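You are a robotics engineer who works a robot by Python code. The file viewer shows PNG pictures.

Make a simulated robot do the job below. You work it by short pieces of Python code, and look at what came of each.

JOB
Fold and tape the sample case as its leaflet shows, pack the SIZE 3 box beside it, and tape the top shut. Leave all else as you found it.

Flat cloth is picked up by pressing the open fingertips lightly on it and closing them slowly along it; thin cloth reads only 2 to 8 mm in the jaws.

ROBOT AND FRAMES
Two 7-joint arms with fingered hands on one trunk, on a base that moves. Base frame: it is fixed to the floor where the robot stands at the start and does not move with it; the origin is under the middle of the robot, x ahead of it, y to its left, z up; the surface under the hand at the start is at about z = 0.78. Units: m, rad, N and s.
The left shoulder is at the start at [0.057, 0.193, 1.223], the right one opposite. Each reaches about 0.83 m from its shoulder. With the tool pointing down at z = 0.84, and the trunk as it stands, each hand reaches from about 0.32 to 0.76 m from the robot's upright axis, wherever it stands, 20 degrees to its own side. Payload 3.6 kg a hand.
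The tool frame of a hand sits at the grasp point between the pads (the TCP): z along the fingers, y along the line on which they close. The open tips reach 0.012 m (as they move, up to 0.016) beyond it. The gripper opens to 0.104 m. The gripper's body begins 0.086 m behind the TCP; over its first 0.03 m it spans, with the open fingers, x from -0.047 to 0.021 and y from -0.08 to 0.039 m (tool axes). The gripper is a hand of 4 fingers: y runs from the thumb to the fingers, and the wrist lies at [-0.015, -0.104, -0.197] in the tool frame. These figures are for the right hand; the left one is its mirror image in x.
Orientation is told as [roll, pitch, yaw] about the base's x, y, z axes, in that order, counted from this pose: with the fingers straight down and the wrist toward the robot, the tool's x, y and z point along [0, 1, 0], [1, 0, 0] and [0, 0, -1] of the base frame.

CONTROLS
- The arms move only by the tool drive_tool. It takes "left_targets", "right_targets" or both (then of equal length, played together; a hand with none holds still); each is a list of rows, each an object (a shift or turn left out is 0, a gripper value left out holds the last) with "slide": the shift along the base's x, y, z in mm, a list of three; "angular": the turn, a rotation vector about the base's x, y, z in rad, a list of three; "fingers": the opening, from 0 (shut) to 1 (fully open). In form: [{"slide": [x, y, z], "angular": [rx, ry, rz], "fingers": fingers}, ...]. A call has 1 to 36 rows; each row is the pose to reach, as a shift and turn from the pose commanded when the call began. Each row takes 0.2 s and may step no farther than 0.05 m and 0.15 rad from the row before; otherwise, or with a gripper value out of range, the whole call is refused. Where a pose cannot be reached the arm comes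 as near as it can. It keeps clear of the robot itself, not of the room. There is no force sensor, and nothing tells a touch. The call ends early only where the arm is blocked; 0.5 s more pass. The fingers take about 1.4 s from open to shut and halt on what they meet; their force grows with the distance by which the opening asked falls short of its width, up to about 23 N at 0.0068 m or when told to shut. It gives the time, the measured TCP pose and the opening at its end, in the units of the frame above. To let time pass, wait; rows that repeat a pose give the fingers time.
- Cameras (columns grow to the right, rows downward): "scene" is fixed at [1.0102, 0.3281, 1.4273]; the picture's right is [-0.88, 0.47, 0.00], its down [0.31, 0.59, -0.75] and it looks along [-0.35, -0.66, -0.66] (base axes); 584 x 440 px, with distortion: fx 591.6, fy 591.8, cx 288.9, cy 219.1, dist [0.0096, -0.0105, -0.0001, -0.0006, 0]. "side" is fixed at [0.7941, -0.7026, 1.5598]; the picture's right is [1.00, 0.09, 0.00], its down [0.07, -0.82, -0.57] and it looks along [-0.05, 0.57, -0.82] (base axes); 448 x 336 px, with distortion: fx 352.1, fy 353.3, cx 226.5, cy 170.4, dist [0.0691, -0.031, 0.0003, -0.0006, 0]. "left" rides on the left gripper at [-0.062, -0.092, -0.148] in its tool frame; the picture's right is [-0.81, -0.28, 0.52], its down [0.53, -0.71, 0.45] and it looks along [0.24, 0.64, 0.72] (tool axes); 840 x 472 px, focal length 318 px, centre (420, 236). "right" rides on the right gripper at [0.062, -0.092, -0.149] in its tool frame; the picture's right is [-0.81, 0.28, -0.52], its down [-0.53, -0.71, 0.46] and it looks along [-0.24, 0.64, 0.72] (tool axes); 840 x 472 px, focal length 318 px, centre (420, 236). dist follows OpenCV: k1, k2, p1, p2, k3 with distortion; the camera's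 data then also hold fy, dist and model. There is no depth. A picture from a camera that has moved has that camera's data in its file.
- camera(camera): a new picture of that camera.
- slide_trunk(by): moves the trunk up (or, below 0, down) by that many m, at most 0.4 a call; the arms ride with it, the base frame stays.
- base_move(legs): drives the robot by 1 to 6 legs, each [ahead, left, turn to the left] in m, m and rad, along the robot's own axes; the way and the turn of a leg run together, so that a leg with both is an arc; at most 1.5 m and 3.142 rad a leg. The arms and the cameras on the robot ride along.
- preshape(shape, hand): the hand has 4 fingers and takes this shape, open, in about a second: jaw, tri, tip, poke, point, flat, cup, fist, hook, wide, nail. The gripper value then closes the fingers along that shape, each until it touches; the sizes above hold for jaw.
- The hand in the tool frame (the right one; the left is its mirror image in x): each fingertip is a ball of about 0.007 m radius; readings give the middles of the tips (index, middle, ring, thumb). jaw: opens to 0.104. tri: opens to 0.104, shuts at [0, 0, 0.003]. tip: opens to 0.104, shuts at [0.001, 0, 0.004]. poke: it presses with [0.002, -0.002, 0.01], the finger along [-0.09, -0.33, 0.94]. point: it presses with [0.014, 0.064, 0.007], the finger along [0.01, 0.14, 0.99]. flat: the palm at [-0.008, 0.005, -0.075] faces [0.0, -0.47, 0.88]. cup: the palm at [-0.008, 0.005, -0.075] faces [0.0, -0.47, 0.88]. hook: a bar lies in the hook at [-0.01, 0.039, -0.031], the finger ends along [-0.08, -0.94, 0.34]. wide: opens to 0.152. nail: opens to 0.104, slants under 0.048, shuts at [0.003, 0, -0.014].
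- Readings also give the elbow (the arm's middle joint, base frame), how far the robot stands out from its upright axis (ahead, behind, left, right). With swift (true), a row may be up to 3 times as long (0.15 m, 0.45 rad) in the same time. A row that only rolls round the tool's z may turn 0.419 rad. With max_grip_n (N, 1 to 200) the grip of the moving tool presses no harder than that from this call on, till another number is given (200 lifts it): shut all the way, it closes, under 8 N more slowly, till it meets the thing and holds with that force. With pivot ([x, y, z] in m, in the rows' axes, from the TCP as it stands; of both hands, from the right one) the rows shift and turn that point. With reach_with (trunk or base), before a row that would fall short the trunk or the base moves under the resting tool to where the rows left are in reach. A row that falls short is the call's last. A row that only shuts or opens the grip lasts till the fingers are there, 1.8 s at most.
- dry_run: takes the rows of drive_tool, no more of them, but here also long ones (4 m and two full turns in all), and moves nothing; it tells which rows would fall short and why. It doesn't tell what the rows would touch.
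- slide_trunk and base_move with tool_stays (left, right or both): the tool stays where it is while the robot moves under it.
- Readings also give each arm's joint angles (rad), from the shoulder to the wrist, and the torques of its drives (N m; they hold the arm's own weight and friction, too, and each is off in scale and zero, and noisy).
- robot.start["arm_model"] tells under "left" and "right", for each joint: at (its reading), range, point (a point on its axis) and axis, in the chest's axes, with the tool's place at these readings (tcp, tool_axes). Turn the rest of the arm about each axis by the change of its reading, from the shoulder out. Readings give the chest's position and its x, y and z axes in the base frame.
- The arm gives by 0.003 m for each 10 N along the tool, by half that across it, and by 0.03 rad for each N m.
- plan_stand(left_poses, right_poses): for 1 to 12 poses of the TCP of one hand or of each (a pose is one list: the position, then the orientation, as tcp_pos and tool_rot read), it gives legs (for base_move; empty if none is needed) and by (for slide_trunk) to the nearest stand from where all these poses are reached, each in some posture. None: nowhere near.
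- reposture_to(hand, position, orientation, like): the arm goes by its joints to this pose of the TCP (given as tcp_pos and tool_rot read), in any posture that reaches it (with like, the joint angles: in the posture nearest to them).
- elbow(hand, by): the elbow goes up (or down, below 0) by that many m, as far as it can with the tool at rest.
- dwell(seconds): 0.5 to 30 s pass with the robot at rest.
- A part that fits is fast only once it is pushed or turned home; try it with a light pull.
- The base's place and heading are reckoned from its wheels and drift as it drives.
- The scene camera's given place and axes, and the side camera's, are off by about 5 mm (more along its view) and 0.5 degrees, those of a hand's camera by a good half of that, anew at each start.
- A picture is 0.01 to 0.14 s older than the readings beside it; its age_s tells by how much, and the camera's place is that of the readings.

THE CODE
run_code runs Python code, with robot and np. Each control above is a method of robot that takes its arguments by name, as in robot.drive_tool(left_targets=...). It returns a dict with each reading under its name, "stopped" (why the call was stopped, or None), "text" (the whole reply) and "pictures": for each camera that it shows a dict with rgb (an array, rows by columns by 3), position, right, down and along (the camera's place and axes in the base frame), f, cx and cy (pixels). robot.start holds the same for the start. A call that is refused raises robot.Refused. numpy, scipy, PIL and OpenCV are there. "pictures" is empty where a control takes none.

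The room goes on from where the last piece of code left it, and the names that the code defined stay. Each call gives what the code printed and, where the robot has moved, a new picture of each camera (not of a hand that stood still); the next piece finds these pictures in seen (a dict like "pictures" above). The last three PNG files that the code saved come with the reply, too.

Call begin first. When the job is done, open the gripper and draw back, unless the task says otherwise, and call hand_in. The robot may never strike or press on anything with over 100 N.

Request:
begin()

```text
The code runs in /workdir/runs/start0.
t: 0.0
left_tcp_pos: [0.4169, 0.051, 0.9464]
left_tool_rot: [0.001, -0.001, 0.0]
left_opening: 0.1036
left_shape: jaw
left_fingertips: [[-0.0057, 0.0575, 0.0028], [0.0109, 0.0592, 0.0049], [0.0274, 0.0594, 0.0], [-0.0007, -0.0586, 0.0016]]
left_joint angles: [0.745, 0.159, -0.613, 2.309, -0.051, -1.974, 0.609]
left_joint torques: [8.14, -2.99, 1.21, 3.0, -0.43, 0.42, 0.03]
left_elbow: [0.1819, 0.2235, 0.9395]
right_tcp_pos: [0.3989, -0.3212, 0.9805]
right_tool_rot: [0.0, 0.0, 0.0]
right_opening: 0.1036
right_shape: jaw
right_fingertips: [[0.006, 0.0584, 0.0032], [-0.0104, 0.0588, 0.0045], [-0.0275, 0.0583, -0.0005], [-0.0003, -0.0592, 0.0014]]
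right_joint angles: [0.361, 1.88, -0.314, 2.368, 0.867, -0.726, 1.189]
right_joint torques: [4.77, 12.16, 5.85, -1.26, -0.38, 0.42, -0.1]
right_elbow: [0.0863, -0.4931, 1.3095]
trunk travel left (down, up): [-0.452, 0.084]
robot x, y, heading: [-0.0006, -0.0, -0.003]
stands out: [0.493, 0.26, 0.298, 0.568]
chest position: [0.0383, 0.0006, 1.2309]
chest axes: [[0.9208, 0.0, -0.3902], [0.0, 1.0, 0.0], [0.3902, 0.0, 0.9208]]
at 0 s; pictures: scene, right, left, side
```

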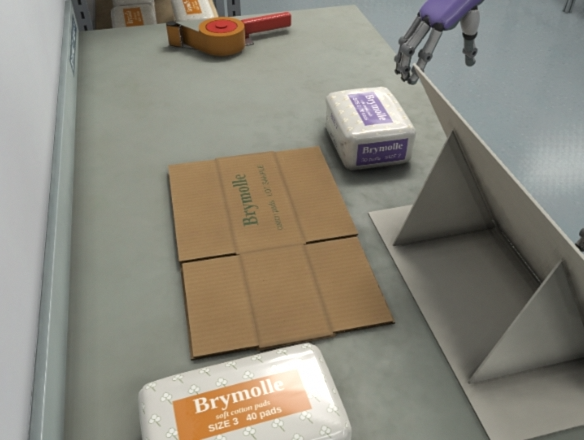

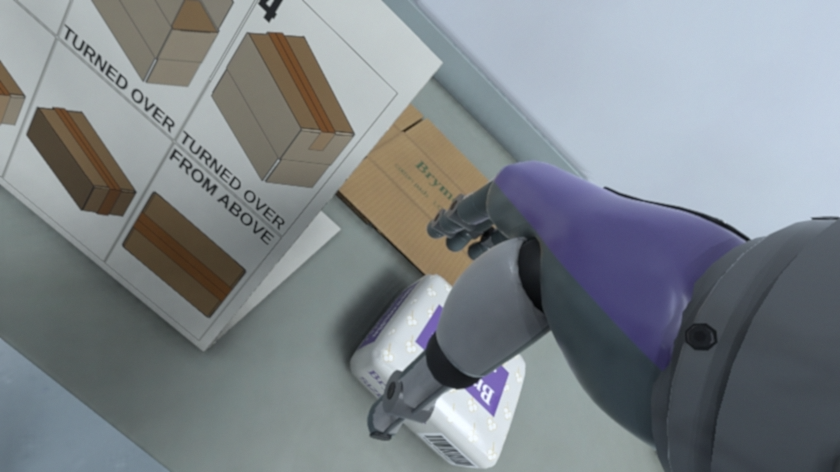

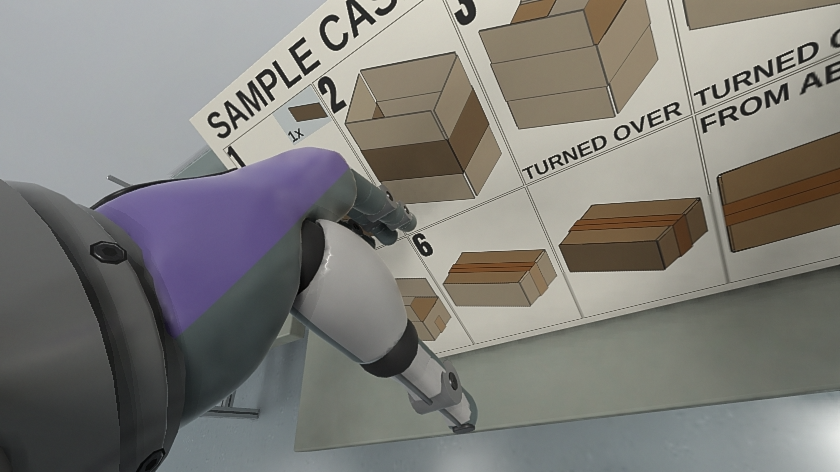

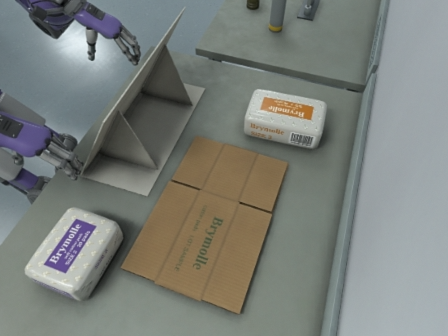

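```python
import numpy as np, cv2, json
from PIL import Image
S=robot.start
print(S.keys())
for k,p in S['pictures'].items():
    print(k,{a:(b if a!='rgb' else b.shape) for a,b in p.items()})
print(json.dumps(S['arm_model'],default=str))
def save(p,name,scale=2,box=None):
    im=p['rgb'] if isinstance(p,dict) else p
    if box is not None: im=im[box[1]:box[3],box[0]:box[2]]
    Image.fromarray(im).resize((int(im.shape[1]*scale),int(im.shape[0]*scale)),Image.LANCZOS).save(name)
save(S['pictures']['scene'],'a.png',2.5)
save(S['pictures']['side'],'b.png',3)
```

```text
dict_keys(['stopped', 'text', 't', 'left_tcp_pos', 'left_tool_rot', 'left_opening', 'left_shape', 'left_fingertips', 'left_joint angles', 'left_joint torques', 'left_elbow', 'right_tcp_pos', 'right_tool_rot', 'right_opening', 'right_shape', 'right_fingertips', 'right_joint angles', 'right_joint torques', 'right_elbow', 'trunk travel left (down, up)', 'robot x, y, heading', 'stands out', 'chest position', 'chest axes', 'pictures', 'arm_model'])
scene {'position': array([1.0102, 0.3281, 1.4273]), 'right': array([-0.8835,  0.4685,  0.    ]), 'down': array([ 0.3114,  0.5872, -0.7472]), 'along': array([-0.35  , -0.6601, -0.6646]), 'f': 591.6, 'cx': 288.9, 'cy': 219.1, 'fy': 591.8, 'dist': array([ 0.0096, -0.0105, -0.0001, -0.0006,  0.    ]), 'model': 'radial', 'age_s': 0.034, 'rgb': (440, 584, 3)}
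right {'position': array([ 0.306 , -0.2593,  1.1294]), 'right': array([ 0.2738, -0.8112,  0.5167]), 'down': array([-0.7137, -0.5315, -0.4562]), 'along': array([ 0.6447, -0.2439, -0.7245]), 'f': 317.7, 'cx': 420.0, 'cy': 236.0, 'age_s': 0.046, 'rgb': (472, 840, 3)}
left {'position': array([ 0.3248, -0.0099,  1.093 ]), 'right': array([-0.2744, -0.8111, -0.5166]), 'down': array([-0.7142,  0.5317, -0.4553]), 'along': array([ 0.6439,  0.244 , -0.7251]), 'f': 317.7, 'cx': 420.0, 'cy': 236.0, 'age_s': 0.049, 'rgb': (472, 840, 3)}
side {'position': array([ 0.7941, -0.7026,  1.5598]), 'right': array([0.9958, 0.091 , 0.    ]), 'down': array([ 0.0747, -0.8175, -0.5711]), 'along': array([-0.052 ,  0.5687, -0.8209]), 'f': 352.1, 'cx': 226.5, 'cy': 170.4, 'fy': 353.3, 'dist': array([ 0.0691, -0.031 ,  0.0003, -0.0006,  0.    ]), 'model': 'radial', 'age_s': 0.038, 'rgb': (336, 448, 3)}
{"left": {"at": [0.74526, 0.15882, -0.61296, 2.30942, -0.05149, -1.97327, 0.60929], "range": [[-1.15192, 2.96706], [-0.40143, 2.56563], [-2.56563, 2.56563], [0.03491, 2.51327], [-2.86234, 2.86234], [-2.00713, 2.00713], [-3.00197, 3.00197]], "point": [[0.02, 0.1246, 0.0], [0.02, 0.1926, 0.0], [0.0827, 0.2074, -0.0679], [0.2482, 0.2254, -0.2122], [0.2793, 0.1691, -0.14], [0.287, 0.066, 0.0263], [0.3346, 0.066, -0.0013]], "axis": [[0.0, -1.0, 0.0], [0.735, 0.0, 0.6781], [-0.6696, -0.1582, 0.7257], [-0.3351, -0.8076, -0.4852], [-0.0394, 0.5266, -0.8492], [-0.2863, -0.8202, -0.4953], [-0.8654, -0.0005, 0.501]], "slides": [false, false, false, false, false, false, false], "tcp": [0.4601, 0.0511, -0.1147], "tool_axes": [[-0.0006, 1.0, 0.0001], [0.921, 0.0005, 0.3896], [0.3896, 0.0003, -0.921]]}, "right": {"at": [0.36146, 1.87937, -0.31503, 2.36771, 0.86725, -0.72518, 1.18944], "range": [[-1.15192, 2.96706], [-0.40143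, 2.56563], [-2.56563, 2.56563], [0.03491, 2.51327], [-2.86234, 2.86234], [-2.00713, 2.00713], [-3.00197, 3.00197]], "point": [[0.02, -0.1246, 0.0], [0.02, -0.1926, 0.0], [0.0099, -0.2818, 0.0266], [0.0155, -0.4926, 0.0904], [0.1051, -0.4573, 0.0826], [0.2562, -0.3367, 0.051], [0.3038, -0.3367, 0.0235]], "axis": [[0.0, -1.0, 0.0], [-0.9354, 0.0, -0.3537], [-0.1074, -0.9528, 0.284], [-0.0306, 0.2887, 0.9569], [0.7713, 0.6157, -0.1611], [0.465, -0.3724, 0.8032], [0.8655, 0.0001, -0.501]], "slides": [false, false, false, false, false, false, false], "tcp": [0.4292, -0.3217, -0.0899], "tool_axes": [[0.0, 1.0, 0.0002], [0.9209, -0.0001, 0.3897], [0.3897, 0.0002, -0.9209]]}}
at 0 s; pictures: a.png, b.png
```

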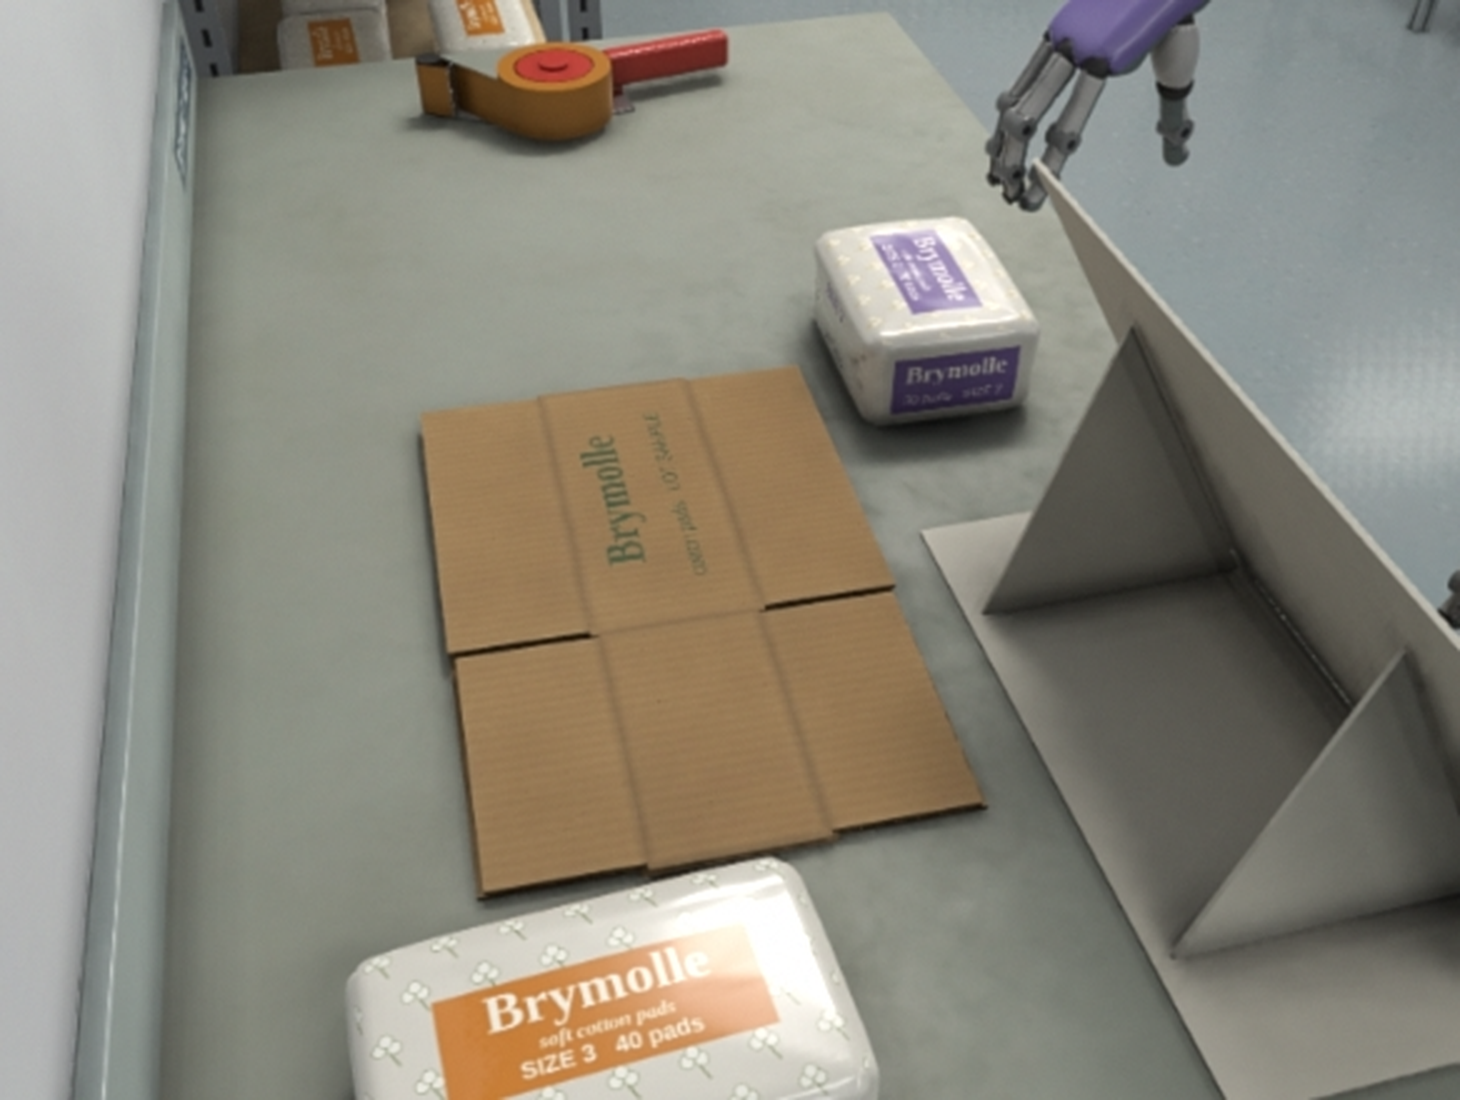

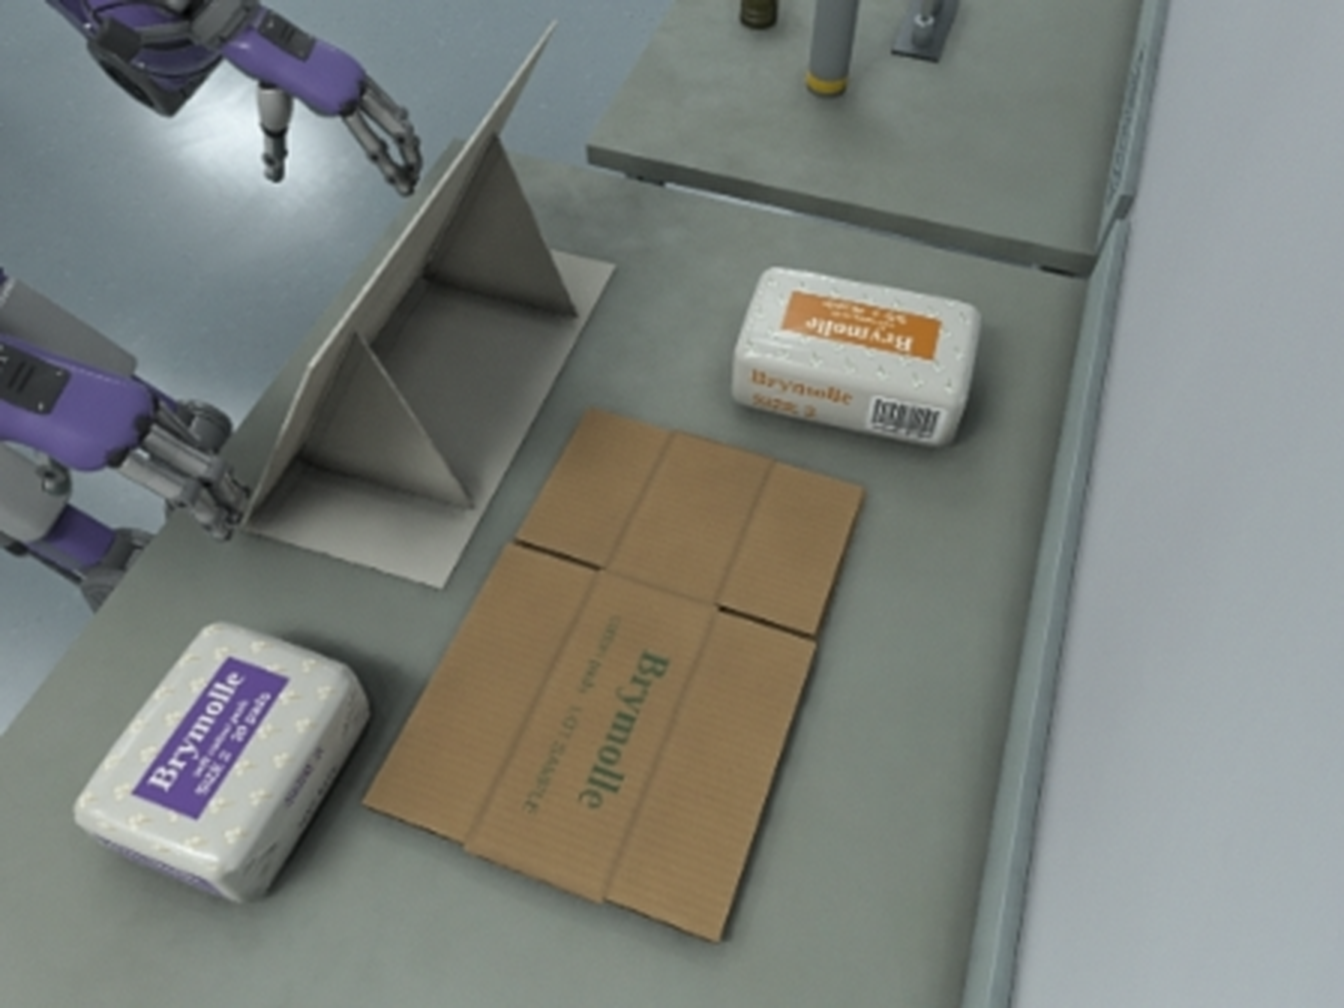

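```python
from scipy.spatial.transform import Rotation as Rot
np.set_printoptions(precision=4,suppress=True,linewidth=160)
def Kof(p): return np.array([[p['f'],0,p['cx']],[0,p.get('fy',p['f']),p['cy']],[0,0,1.]])
def Rc(p):
    M=np.array([p['right'],p['down'],p['along']],float).T
    u,s,vt=np.linalg.svd(M); return u@vt
def ray(p,uv):
    d=np.array(p.get('dist',np.zeros(5)),float)
    n=cv2.undistortPoints(np.array([[uv]],float),Kof(p),d)[0,0]
    v=Rc(p)@np.array([n[0],n[1],1]); return np.array(p['position'],float),v/np.linalg.norm(v)
def onz(p,uv,z):
    o,v=ray(p,uv); return o+v*(z-o[2])/v[2]
def proj(p,X):
    X=np.atleast_2d(np.array(X,float)); Xc=(X-np.array(p['position']))@Rc(p)
    d=np.array(p.get('dist',np.zeros(5)),float)
    uv,_=cv2.projectPoints(Xc,np.zeros(3),np.zeros(3),Kof(p),d); return uv[:,0]
def tri(obs):
    A=np.zeros((3,3));b=np.zeros(3);rs=[]
    for p,uv in obs:
        o,v=ray(p,uv);M=np.eye(3)-np.outer(v,v);A+=M;b+=M@o;rs.append((o,M))
    X=np.linalg.solve(A,b); return X,[round(float(np.linalg.norm(M@(X-o))),4) for o,M in rs]
P0=S['pictures']; sc=P0['scene']; sd=P0['side']
def s25(u,v): return ((u+.5)/2.5-.5,(v+.5)/2.5-.5)
def s3(u,v): return ((u+.5)/3-.5,(v+.5)/3-.5)
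pairs={'c_far_right':((421,413),(722,938)),'c_near_right':((800,367),(364,803)),'c_near_left':((986,805),(589,409)),'c_far_left':((481,893),(864,486)),
'slot_far_in':((592,634),(719,607)),'slot_near_in':((764,607),(601,569)),'slot_near_out':((893,586),(515,542)),'slot_far_out':((449,655),(815,637)),
'wall_r_far':((540,396),(605,902)),'wall_r_near':((688,379),(466,850)),'wall_l_far':((648,873),(775,459)),'wall_l_near':((833,837),(673,430)),
'stand_base_r_far':((921,531),(443,587)),'stand_top_r':((1038,163),(309,365)),'rib_r_bot':((985,612),(472,506)),'rib_r_top':((1135,328),(358,335)),'rib_l_bot':((1173,957),(577,316)),'rib_l_top':((1405,652),(497,136))}
for k,(a,b) in pairs.items():
    X,e=tri([(sc,s25(*a)),(sd,s3(*b))]); print(k,X,e, onz(sc,s25(*a),.787)[:2],onz(sd,s3(*b),.787)[:2])
for k,a in {'tbl far right':(200,80),'tbl near right':(890,12),'tbl near':(1100,300),'tbl far':(165,1000),'gun roll':(555,135),'gun nose':(430,115),'gun handle':(727,65)}.items(): print(k,onz(sc,s25(*a),.78))
for k,a in {'tbl far left':(1095,280),'tbl near left':(455,140),'tbl near':(0,735),'tbl far':(965,1000),'stand near r':(243,530),'stand far l':(614,265)}.items(): print(k,onz(sd,s3(*a),.78))
```

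```text
c_far_right [ 0.804  -0.523   0.8006] [0.0022, 0.0022] [ 0.7973 -0.5411] [ 0.8063 -0.5202]
c_near_right [ 0.5352 -0.4511  0.7959] [0.003, 0.003] [ 0.525  -0.4628] [ 0.5353 -0.4493]
c_near_left [ 0.646  -0.0551  0.7867] [0.0012, 0.0012] [ 0.6448 -0.0549] [ 0.6473 -0.056 ]
c_far_left [ 0.9082 -0.1269  0.7913] [0.0009, 0.0009] [ 0.9085 -0.1301] [ 0.908  -0.1234]
slot_far_in [ 0.7853 -0.2661  0.7975] [0.0009, 0.0009] [ 0.7806 -0.2759] [ 0.7861 -0.2604]
slot_near_in [ 0.6828 -0.2381  0.7973] [0.0013, 0.0013] [ 0.6761 -0.2474] [ 0.6826 -0.2324]
slot_near_out [ 0.6041 -0.2169  0.7971] [0.0026, 0.0026] [ 0.5946 -0.2258] [ 0.6042 -0.2118]
slot_far_out [ 0.8661 -0.2879  0.7991] [0.0006, 0.0006] [ 0.864  -0.2999] [ 0.8666 -0.2812]
wall_r_far [ 0.7208 -0.506   0.7978] [0.0028, 0.0028] [ 0.7129 -0.5202] [ 0.7226 -0.504 ]
wall_r_near [ 0.6158 -0.478   0.7948] [0.0036, 0.0036] [ 0.6068 -0.4885] [ 0.6176 -0.4769]
wall_l_far [ 0.8269 -0.1005  0.7876] [0.0003, 0.0003] [ 0.827 -0.101] [ 0.8266 -0.0999]
wall_l_near [ 0.7298 -0.075   0.7878] [0.0002, 0.0002] [ 0.7296 -0.0755] [ 0.7296 -0.0743]
stand_base_r_far [ 0.5509 -0.2616  0.7872] [0.0012, 0.0012] [ 0.5494 -0.262 ] [ 0.552 -0.262]
stand_top_r [ 0.5088 -0.251   1.045 ] [0.0014, 0.0014] [ 0.1669 -0.6434] [ 0.3681 -0.0264]
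rib_r_bot [ 0.5589 -0.178   0.7884] [0.0008, 0.0008] [ 0.557  -0.1791] [ 0.5593 -0.1774]
rib_r_top [ 0.501  -0.1641  0.9847] [0.0031, 0.0031] [ 0.2668 -0.386 ] [0.4047 0.0176]
rib_l_bot [0.6178 0.0661 0.7859] [0.0, 0.0] [0.6184 0.0666] [0.618 0.065]
rib_l_top [0.5601 0.0795 0.9848] [0.0027, 0.0027] [ 0.3534 -0.032 ] [0.4832 0.3447]
tbl far right [ 0.8036 -1.1988  0.78  ]
tbl near right [ 0.086  -1.0189  0.78  ]
tbl near [ 0.257  -0.4394  0.78  ]
tbl far [ 1.0663 -0.149   0.78  ]
gun roll [ 0.5322 -0.9171  0.78  ]
gun nose [ 0.6235 -1.0138  0.78  ]
gun handle [ 0.3115 -0.9805  0.78  ]
tbl far left [1.1499 0.171  0.78  ]
tbl near left [0.433  0.3418 0.78  ]
tbl near [ 0.2435 -0.4166  0.78  ]
tbl far [ 0.9717 -0.5416  0.78  ]
stand near r [ 0.3635 -0.2162  0.78  ]
stand far l [0.6448 0.1506 0.78  ]
at 0 s; pictures: none, as the robot has not moved
```

```python
R0=np.array([[0,1,0],[1,0,0],[0,0,-1.]]).T
def rpy2R(r): return Rot.from_euler('xyz',r).as_matrix()@R0
def R2rpy(R): return Rot.from_matrix(R@R0.T).as_euler('xyz')
def rv(v): return Rot.from_rotvec(v).as_matrix()
def Rx(d): return rv([np.radians(d),0,0])
def Ry(d): return rv([0,np.radians(d),0])
def Rz(d): return rv([0,0,np.radians(d)])
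last=dict(S)
cmd={}
def meas(h,r=None):
    r=r or last
    return np.array(r[h+'_tcp_pos'],float),rpy2R(r[h+'_tool_rot'])
def sync(h=None):
    for k in ([h] if h else ['left','right']): cmd[k]=meas(k)
sync()
def upd(r):
    for k,v in r.items():
        if k not in('pictures',): last[k]=v
    return r
def interp(p0,Ra,p1,Rb,ds,da,n=None):
    w=Rot.from_matrix(Rb@Ra.T).as_rotvec()
    if n is None: n=max(1,int(np.ceil(np.linalg.norm(p1-p0)/ds-1e-6)),int(np.ceil(np.linalg.norm(w)/da-1e-6)))
    return [(p0+(p1-p0)*t,rv(w*t)@Ra) for t in np.arange(1,n+1)/n]
def mkrows(h,poses):
    p0,Ra=cmd[h]; rows=[]
    for q in poses:
        row={'slide':[float(x) for x in (q[0]-p0)*1000],'angular':[float(x) for x in Rot.from_matrix(q[1]@Ra.T).as_rotvec()]}
        if len(q)>2 and q[2] is not None: row['fingers']=float(q[2])
        rows.append(row)
    return rows
r=robot.dry_run(left_targets=[{'slide':[-100,50,100]}])
print(r)
```

```text
{'stopped': None, 'text': 'left hand would fall short: row 1 (row 1: joint 4 at its end (1 is at the shoulder); short by 0.087 m and 0.0 rad; the last pose is in reach with the trunk moved by -0.3 m; with reach_with the robot looks for a place from which the rows are in reach)\nleft fingertips at the last pose, as now bent (base frame): [[0.375, 0.095, 1.043], [0.376, 0.112, 1.042], [0.377, 0.129, 1.046], [0.258, 0.101, 1.044]]', 'left hand would fall short': 'row 1 (row 1: joint 4 at its end (1 is at the shoulder); short by 0.087 m and 0.0 rad; the last pose is in reach with the trunk moved by -0.3 m; with reach_with the robot looks for a place from which the rows are in reach)', 'left fingertips at the last pose, as now bent (base frame)': [[0.375, 0.095, 1.043], [0.376, 0.112, 1.042], [0.377, 0.129, 1.046], [0.258, 0.101, 1.044]], 'pictures':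 {}}
at 0 s; pictures: scene, side
```

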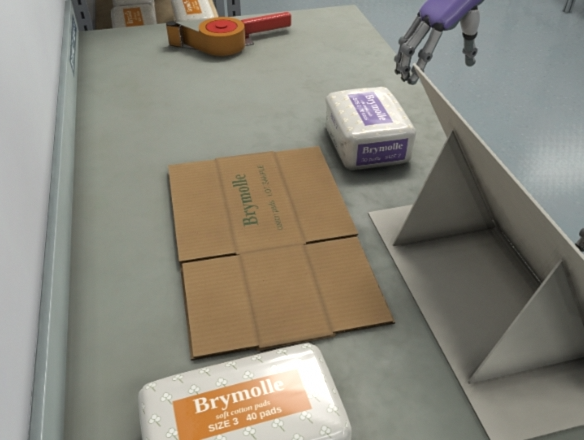

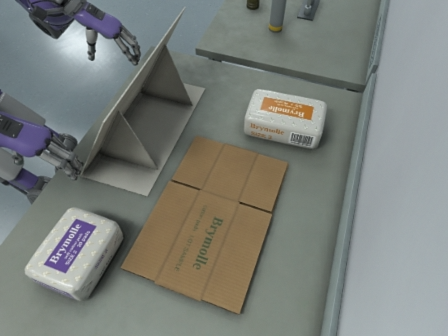

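```python
def state(r=None):
    r=r or last
    for h in('left','right'):
        print(h,np.array(r[h+'_tcp_pos']),np.degrees(r[h+'_tool_rot']).round(1),'op',r[h+'_opening'],'q',np.array(r[h+'_joint angles']).round(2),'el',np.array(r[h+'_elbow']).round(2))
    print('t',r['t'],'base',r['robot x, y, heading'],'chest',r['chest position'],'trunk',r['trunk travel left (down, up)'])
def play(L=None,R=None,verbose=True,**kw):
    n=max(len(L or []),len(R or []))
    if L and R:
        L=list(L)+[L[-1]]*(n-len(L)); R=list(R)+[R[-1]]*(n-len(R))
    i=0
    while i<n:
        a={}
        if L: a['left_targets']=mkrows('left',L[i:i+36])
        if R: a['right_targets']=mkrows('right',R[i:i+36])
        r=upd(robot.drive_tool(**a,**kw))
        if r['stopped'] or 'short' in r['text']:
            print('STOP',r['stopped'],[l for l in r['text'].split('\n') if 'short' in l])
            if L: sync('left')
            if R: sync('right')
            return r
        if L: cmd['left']=L[i:i+36][-1][:2]
        if R: cmd['right']=R[i:i+36][-1][:2]
        i+=36
    if verbose:
        for h,T in(('left',L),('right',R)):
            if T:
                p,Rm=meas(h); print(h,'at',p,'err mm',((p-cmd[h][0])*1000).round(1),'deg',np.degrees(Rot.from_matrix(Rm@cmd[h][1].T).as_rotvec()).round(1),'op',last[h+'_opening'])
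    return r
def path(h,wps,ds=0.03,da=0.1,f=None):
    p,Ra=cmd[h]; out=[]
    for w in wps:
        q=np.array(w[0],float) if w[0] is not None else p; Rb=w[1] if len(w)>1 and w[1] is not None else Ra
        ff=w[2] if len(w)>2 else f
        out+=[(a,b,ff) for a,b in interp(p,Ra,q,Rb,ds,da)]; p,Ra=q,Rb
    return out
def go(h,p=None,R=None,f=None,ds=0.03,da=0.1,**kw):
    T=path(h,[(p,R)],ds,da,f)
    return play(**{('L' if h=='left' else 'R'):T},**kw)
def gow(h,wps,ds=0.03,da=0.1,**kw):
    return play(**{('L' if h=='left' else 'R'):path(h,wps,ds,da)},**kw)
def dry(h,wps):
    p,Ra=cmd[h]; T=[]
    for w in wps:
        p=np.array(w[0],float) if w[0] is not None else p; Ra=w[1] if len(w)>1 and w[1] is not None else Ra
        T.append((p,Ra))
    r=robot.dry_run(**{h+'_targets':mkrows(h,T)}); print(r['text'].split('\n')[0]); return r
def cam(c):
    r=robot.camera(camera=c); return r['pictures'][c]
CAMT={'left':np.array([-0.062,-0.092,-0.148]),'right':np.array([0.062,-0.092,-0.149])}
Rt=Rz(35)@Ry(-10)@R0
pt=np.array([0.27,0.10,1.10])-Rt@CAMT['left']; print(pt)
dry('left',[(pt,Rt)])
Rt=Rz(25)@Ry(-15)@R0
pt=np.array([0.29,0.08,1.10])-Rt@CAMT['left']; print(pt)
dry('left',[(pt,Rt)])
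```

```text
[0.3297 0.2175 0.9702]
left hand would fall short: row 1 (row 1: joint 4, 6 at its end (1 is at the shoulder); short by 0.115 m and 0.384 rad; the last pose is in reach with the trunk moved by -0.3 m; with reach_with the robot looks for a place from which the rows are in reach)
[0.3791 0.1899 0.9809]
left hand would fall short: row 1 (row 1: joint 4, 6 at its end (1 is at the shoulder); short by 0.072 m and 0.244 rad; the last pose is in reach with the trunk moved by 0.05 m; with reach_with the robot looks for a place from which the rows are in reach)
at 0 s; pictures: scene, side
```

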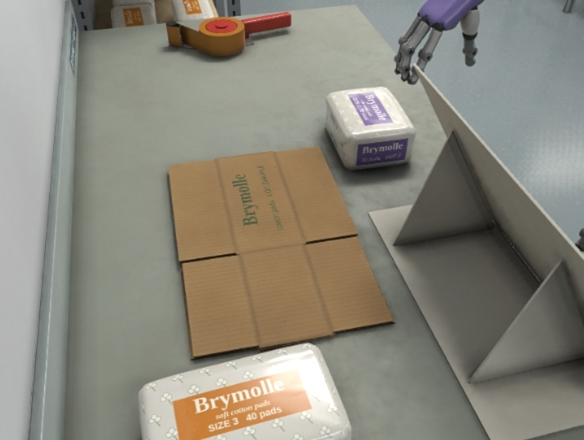

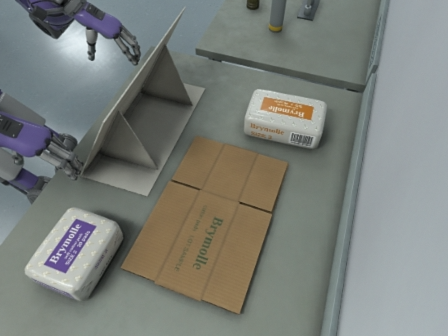

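```python
r=upd(robot.base_move(legs=[[-0.15,0,0]])); print(r['stopped']); sync(); state()
pl=cam('left'); pr=cam('right')
def rectify(p,o,ex,ey,w,h,s=2000):
    xs,ys=np.meshgrid(np.arange(int(w*s))/s,np.arange(int(h*s))/s)
    X=np.array(o)+xs[...,None]*np.array(ex)+ys[...,None]*np.array(ey)
    Xc=(X-np.array(p['position']))@Rc(p)
    x=Xc[...,0]/Xc[...,2];y=Xc[...,1]/Xc[...,2]
    d=p.get('dist',np.zeros(5)); r2=x*x+y*y; k=1+d[0]*r2+d[1]*r2*r2+d[4]*r2**3
    xd=x*k+2*d[2]*x*y+d[3]*(r2+2*x*x); yd=y*k+d[2]*(r2+2*y*y)+2*d[3]*x*y
    u=(p['f']*xd+p['cx']).astype(np.float32); v=(p.get('fy',p['f'])*yd+p['cy']).astype(np.float32)
    u[Xc[...,2]<=0]=-10
    return cv2.remap(p['rgb'],u,v,cv2.INTER_CUBIC)
bl=np.array([0.3635,-0.2162,0.783]); tl=np.array([0.5088,-0.251,1.045]); ex=np.array([-0.235,-0.972,0]); ey=(bl-tl)/np.linalg.norm(bl-tl)
LF=(tl-ex*0.46-ey*0.02,ex,ey,0.48,0.34)
save(rectify(pl,*LF,s=2800),'a.png',1); save(rectify(pr,*LF,s=2800),'b.png',1)
```

```text
None
left [0.2701 0.0519 0.9468] [0.1 0.1 0.1] op 0.1037 q [ 0.74  0.16 -0.61  2.31 -0.05 -1.97  0.61] el [0.04 0.22 0.94]
right [ 0.2515 -0.3208  0.9804] [0.  0.1 0. ] op 0.1036 q [ 0.36  1.88 -0.32  2.37  0.87 -0.73  1.19] el [-0.06 -0.49  1.31]
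t 1.9 base [-0.1482, -0.0017, 0.002] chest [-0.1086, 0.0011, 1.231] trunk [-0.452, 0.084]
at 2 s; pictures: scene, right, left, side, a.png, b.png
```

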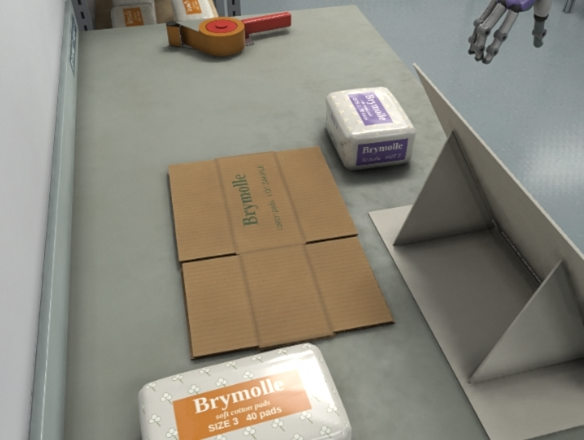

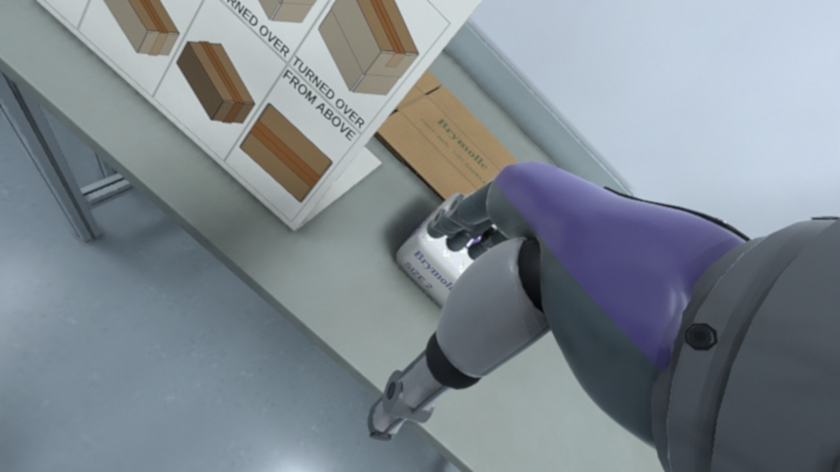

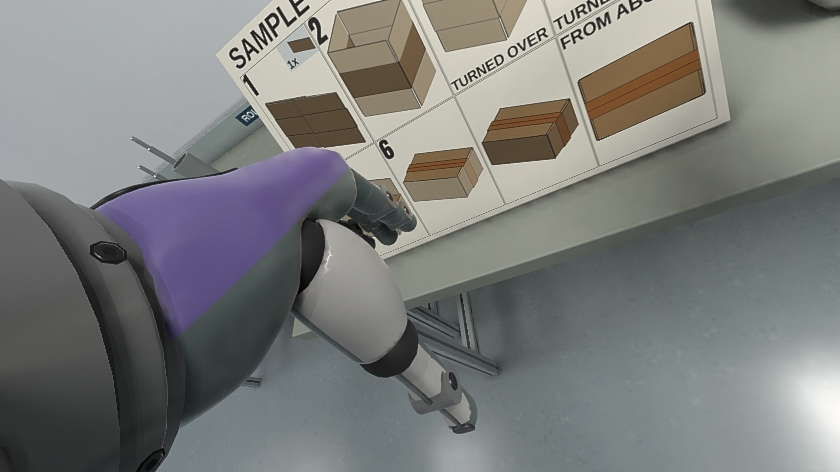

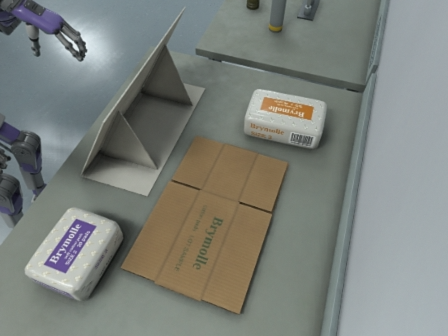

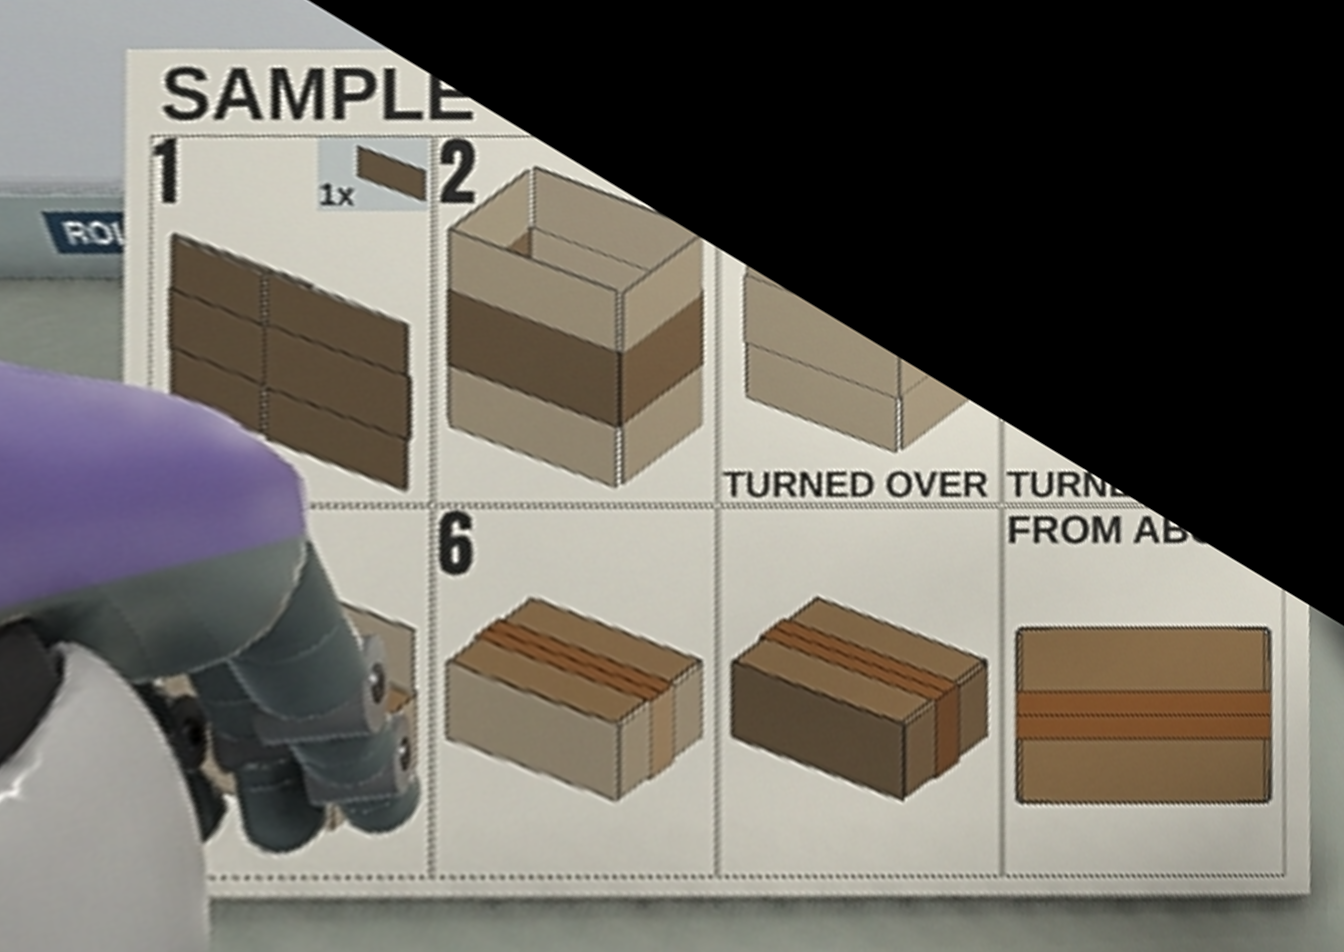

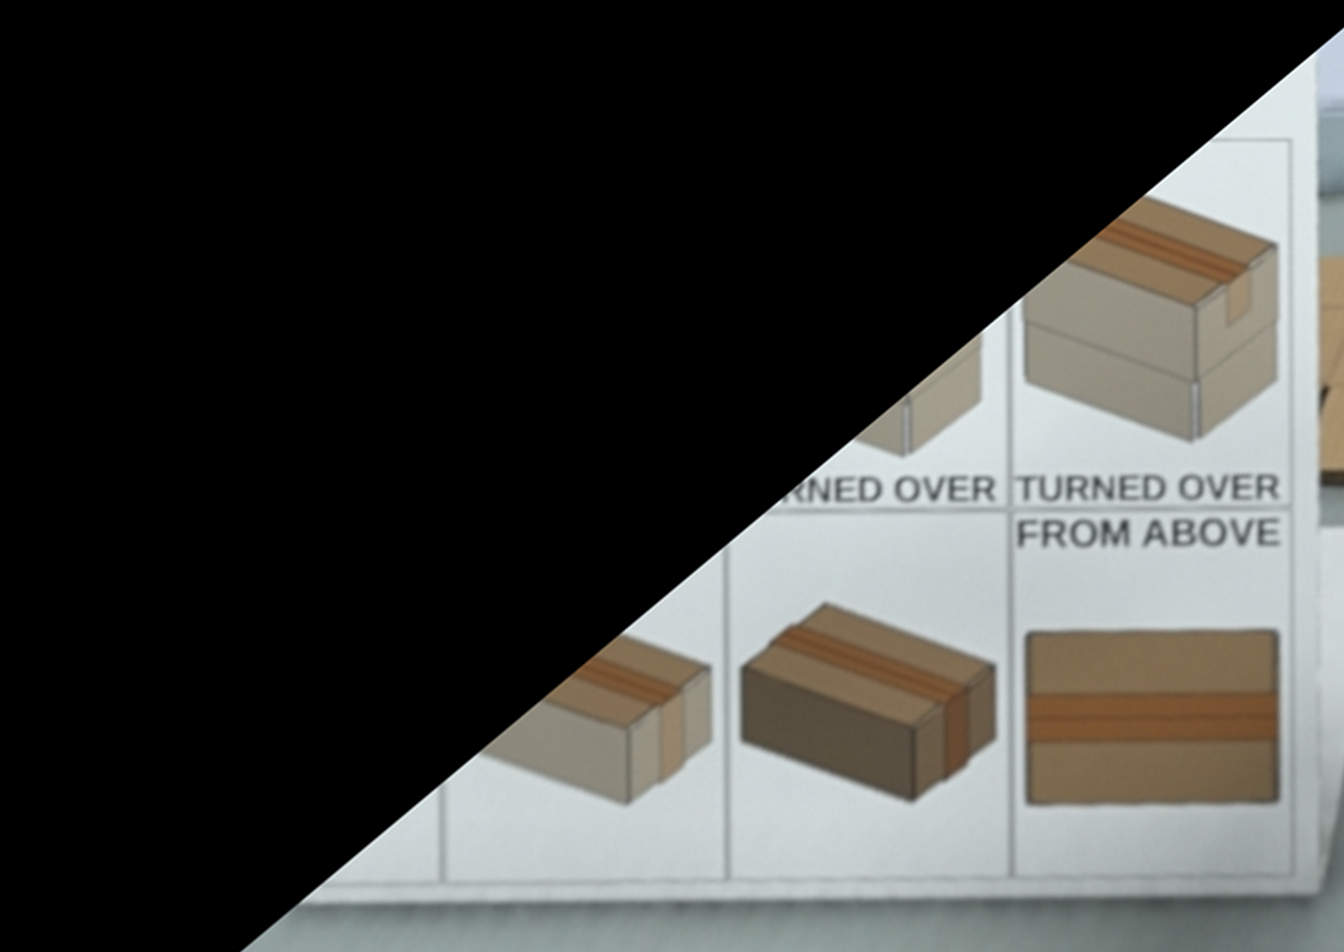

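```python
Rt=Rz(15)@Ry(-28)@R0
pt=np.array([0.24,0.10,1.08])-Rt@CAMT['left']; print(pt)
r=dry('left',[(pt,Rt)])
if 'short' not in r['text']:
    go('left',pt,Rt)
    pl=cam('left'); save(rectify(pl,*LF,s=2800),'a.png',1)
state()
```

```text
[0.3695 0.1989 0.9925]
every row is in reach
left at [0.3704 0.1979 0.9916] err mm [ 0.9 -1.  -0.9] deg [-0.2  0.1 -0.2] op 0.1037
left [0.3704 0.1979 0.9916] [ -0.2 -27.8  14.8] op 0.1037 q [ 0.66  0.47 -0.4   2.3  -0.22 -1.48  0.75] el [0.   0.32 0.96]
right [ 0.2511 -0.3219  0.9803] [0. 0. 0.] op 0.1037 q [ 0.36  1.88 -0.32  2.37  0.87 -0.72  1.19] el [-0.06 -0.49  1.31]
t 3.9 base [-0.1484, -0.0017, 0.002] chest [-0.1099, 0.0004, 1.2303] trunk [-0.452, 0.084]
at 4 s; pictures: scene, left, side, a.png
```

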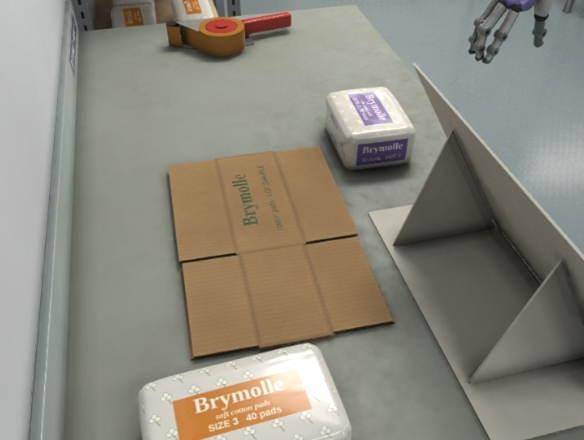

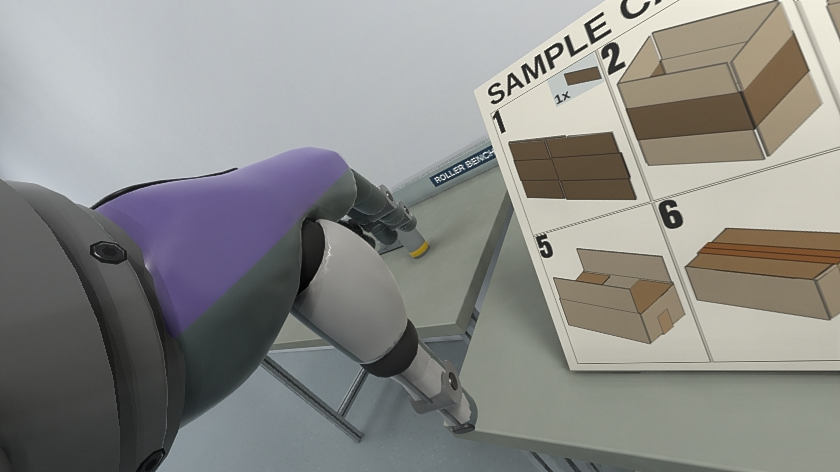

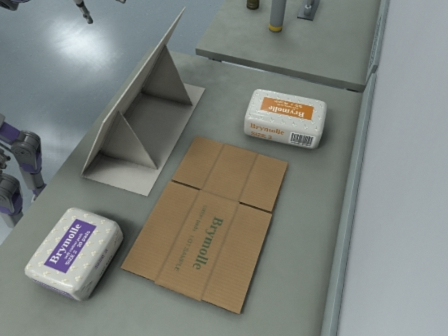

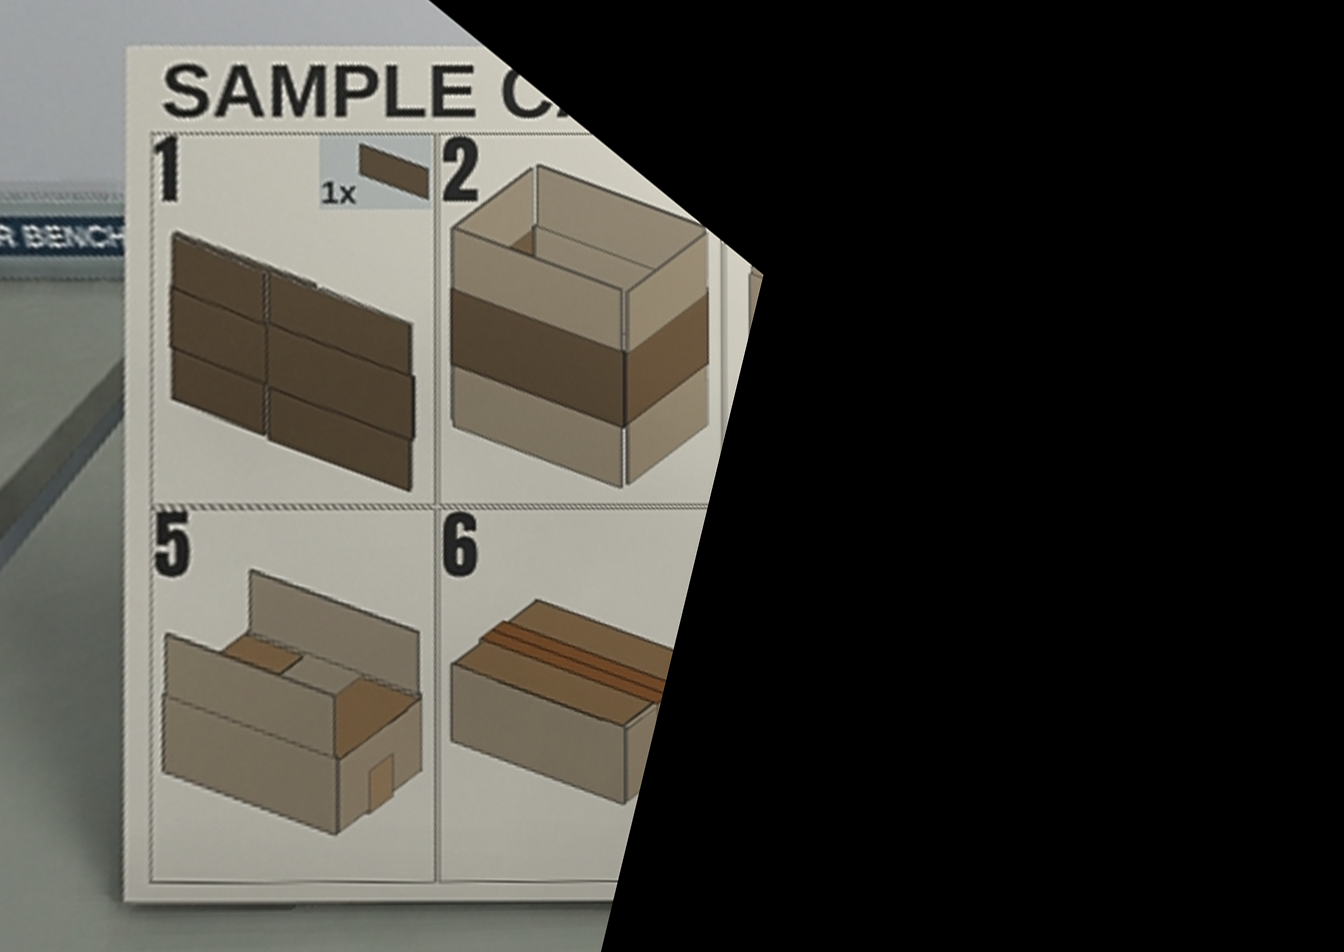

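```python
Rt=Rz(-25)@Ry(-30)@R0
pt=np.array([0.22,-0.02,1.10])-Rt@CAMT['left']; print(pt)
r=dry('left',[(pt,Rt)])
if 'short' not in r['text']:
    go('left',pt,Rt)
    pl=cam('left'); save(rectify(pl,*LF,s=2800),'a.png',1)
state()
```

```text
[ 0.3855 -0.0288  1.0178]
every row is in reach
left at [ 0.3852 -0.0307  1.0158] err mm [-0.3 -1.9 -2. ] deg [-0.  -0.2  0.2] op 0.1037
left [ 0.3852 -0.0307  1.0158] [  0.1 -30.2 -24.9] op 0.1037 q [ 0.93  0.27 -0.7   2.11  0.11 -1.22  0.49] el [0.08 0.26 0.97]
right [ 0.2511 -0.3217  0.9803] [0. 0. 0.] op 0.1037 q [ 0.36  1.88 -0.31  2.37  0.87 -0.73  1.19] el [-0.06 -0.49  1.31]
t 6.0 base [-0.1484, -0.0017, 0.002] chest [-0.1101, 0.0005, 1.2308] trunk [-0.452, 0.084]
at 6 s; pictures: scene, left, side, a.png
```

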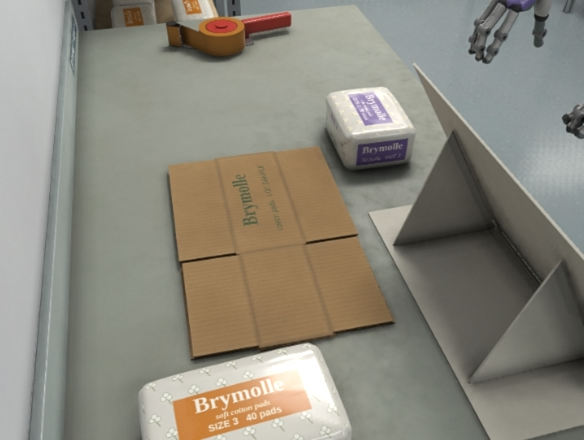

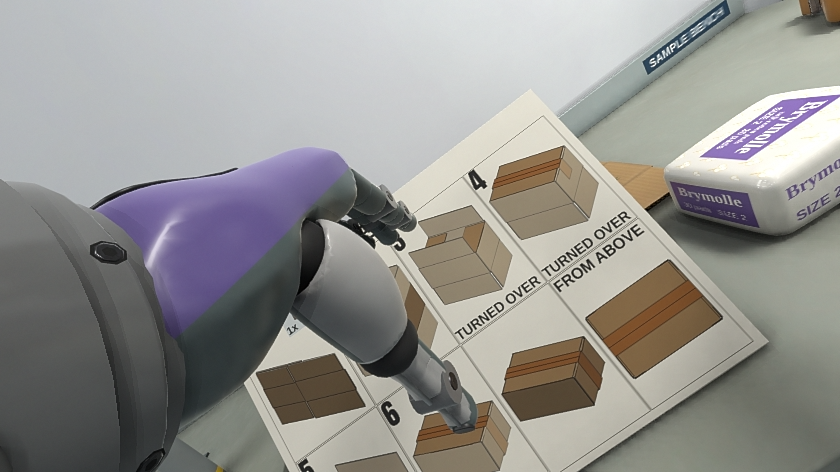

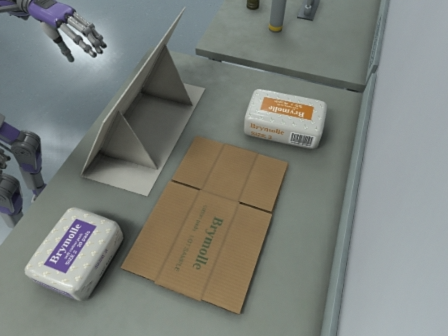

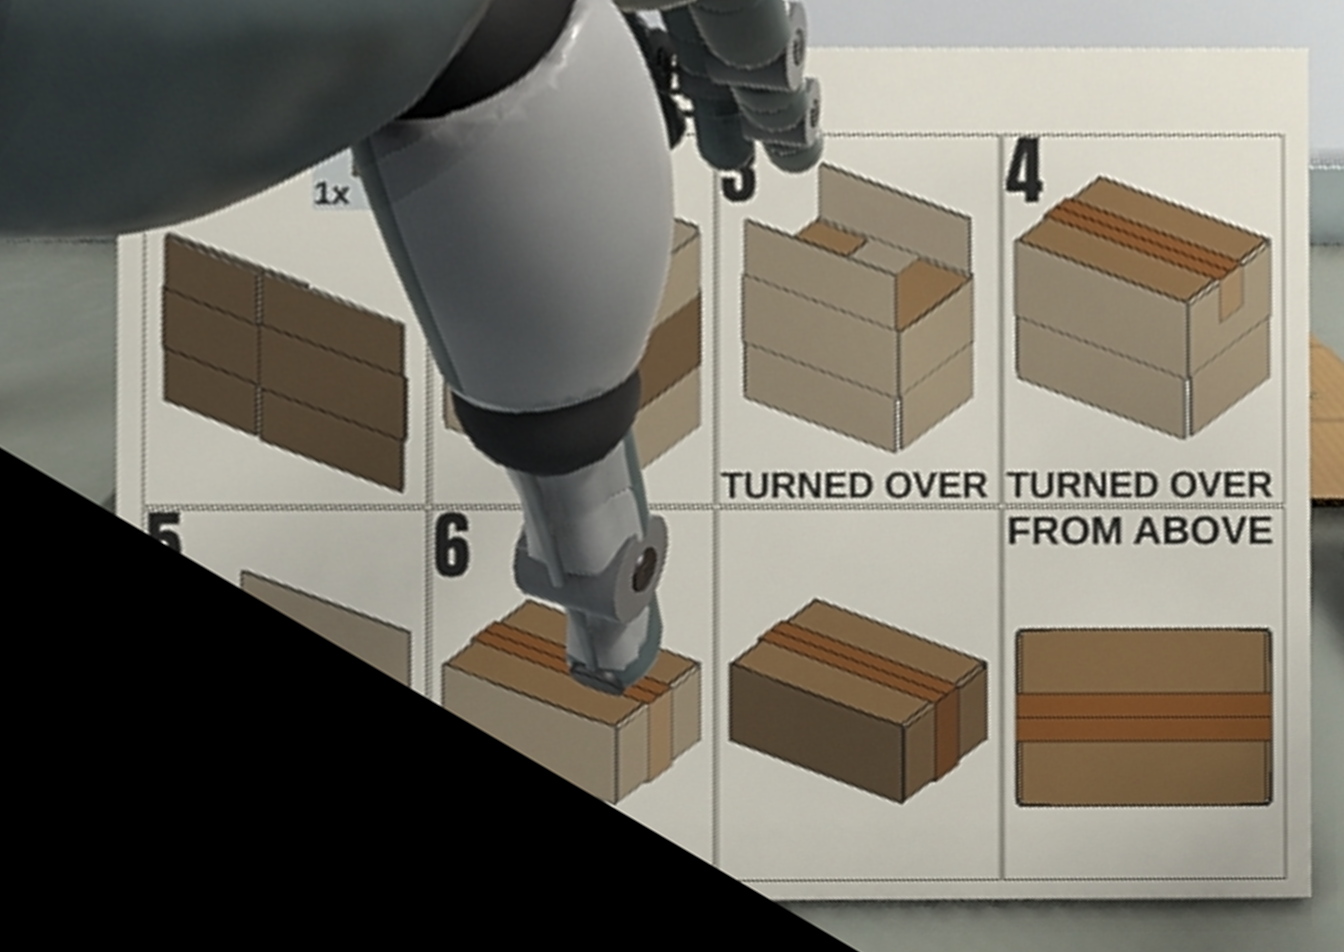

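```python
TH=np.radians(-14.3)
RT=rv([0,0,TH])   # table axes -> base frame
def W(u,v=None,z=None):
    return RT@(np.array(u,float) if v is None else np.array([u,v,z],float))
def T(p): return RT.T@np.array(p,float)
r=upd(robot.base_move(legs=[[0,0,TH-0.002],[0.0,-0.50,0]])); print(r['stopped']); sync(); state()
print(T(last['robot x, y, heading'][:2]+[0]),last['stands out'])
```

```text
None
left [ 0.2396 -0.6341  1.0162] [  0.  -30.2 -39.1] op 0.1037 q [ 0.93  0.27 -0.7   2.11  0.11 -1.22  0.49] el [ 0.02 -0.28  0.97]
right [ 0.0382 -0.884   0.979 ] [  0.2   0.  -14.2] op 0.1037 q [ 0.36  1.88 -0.31  2.37  0.87 -0.72  1.19] el [-0.3  -0.97  1.31]
t 11.5 base [-0.2704, -0.4733, -0.246] chest [-0.2325, -0.4832, 1.2308] trunk [-0.452, 0.084]
[-0.1451 -0.5254  0.    ] [0.602, 0.26, 0.326, 0.569]
at 12 s; pictures: scene, right, left, side
```

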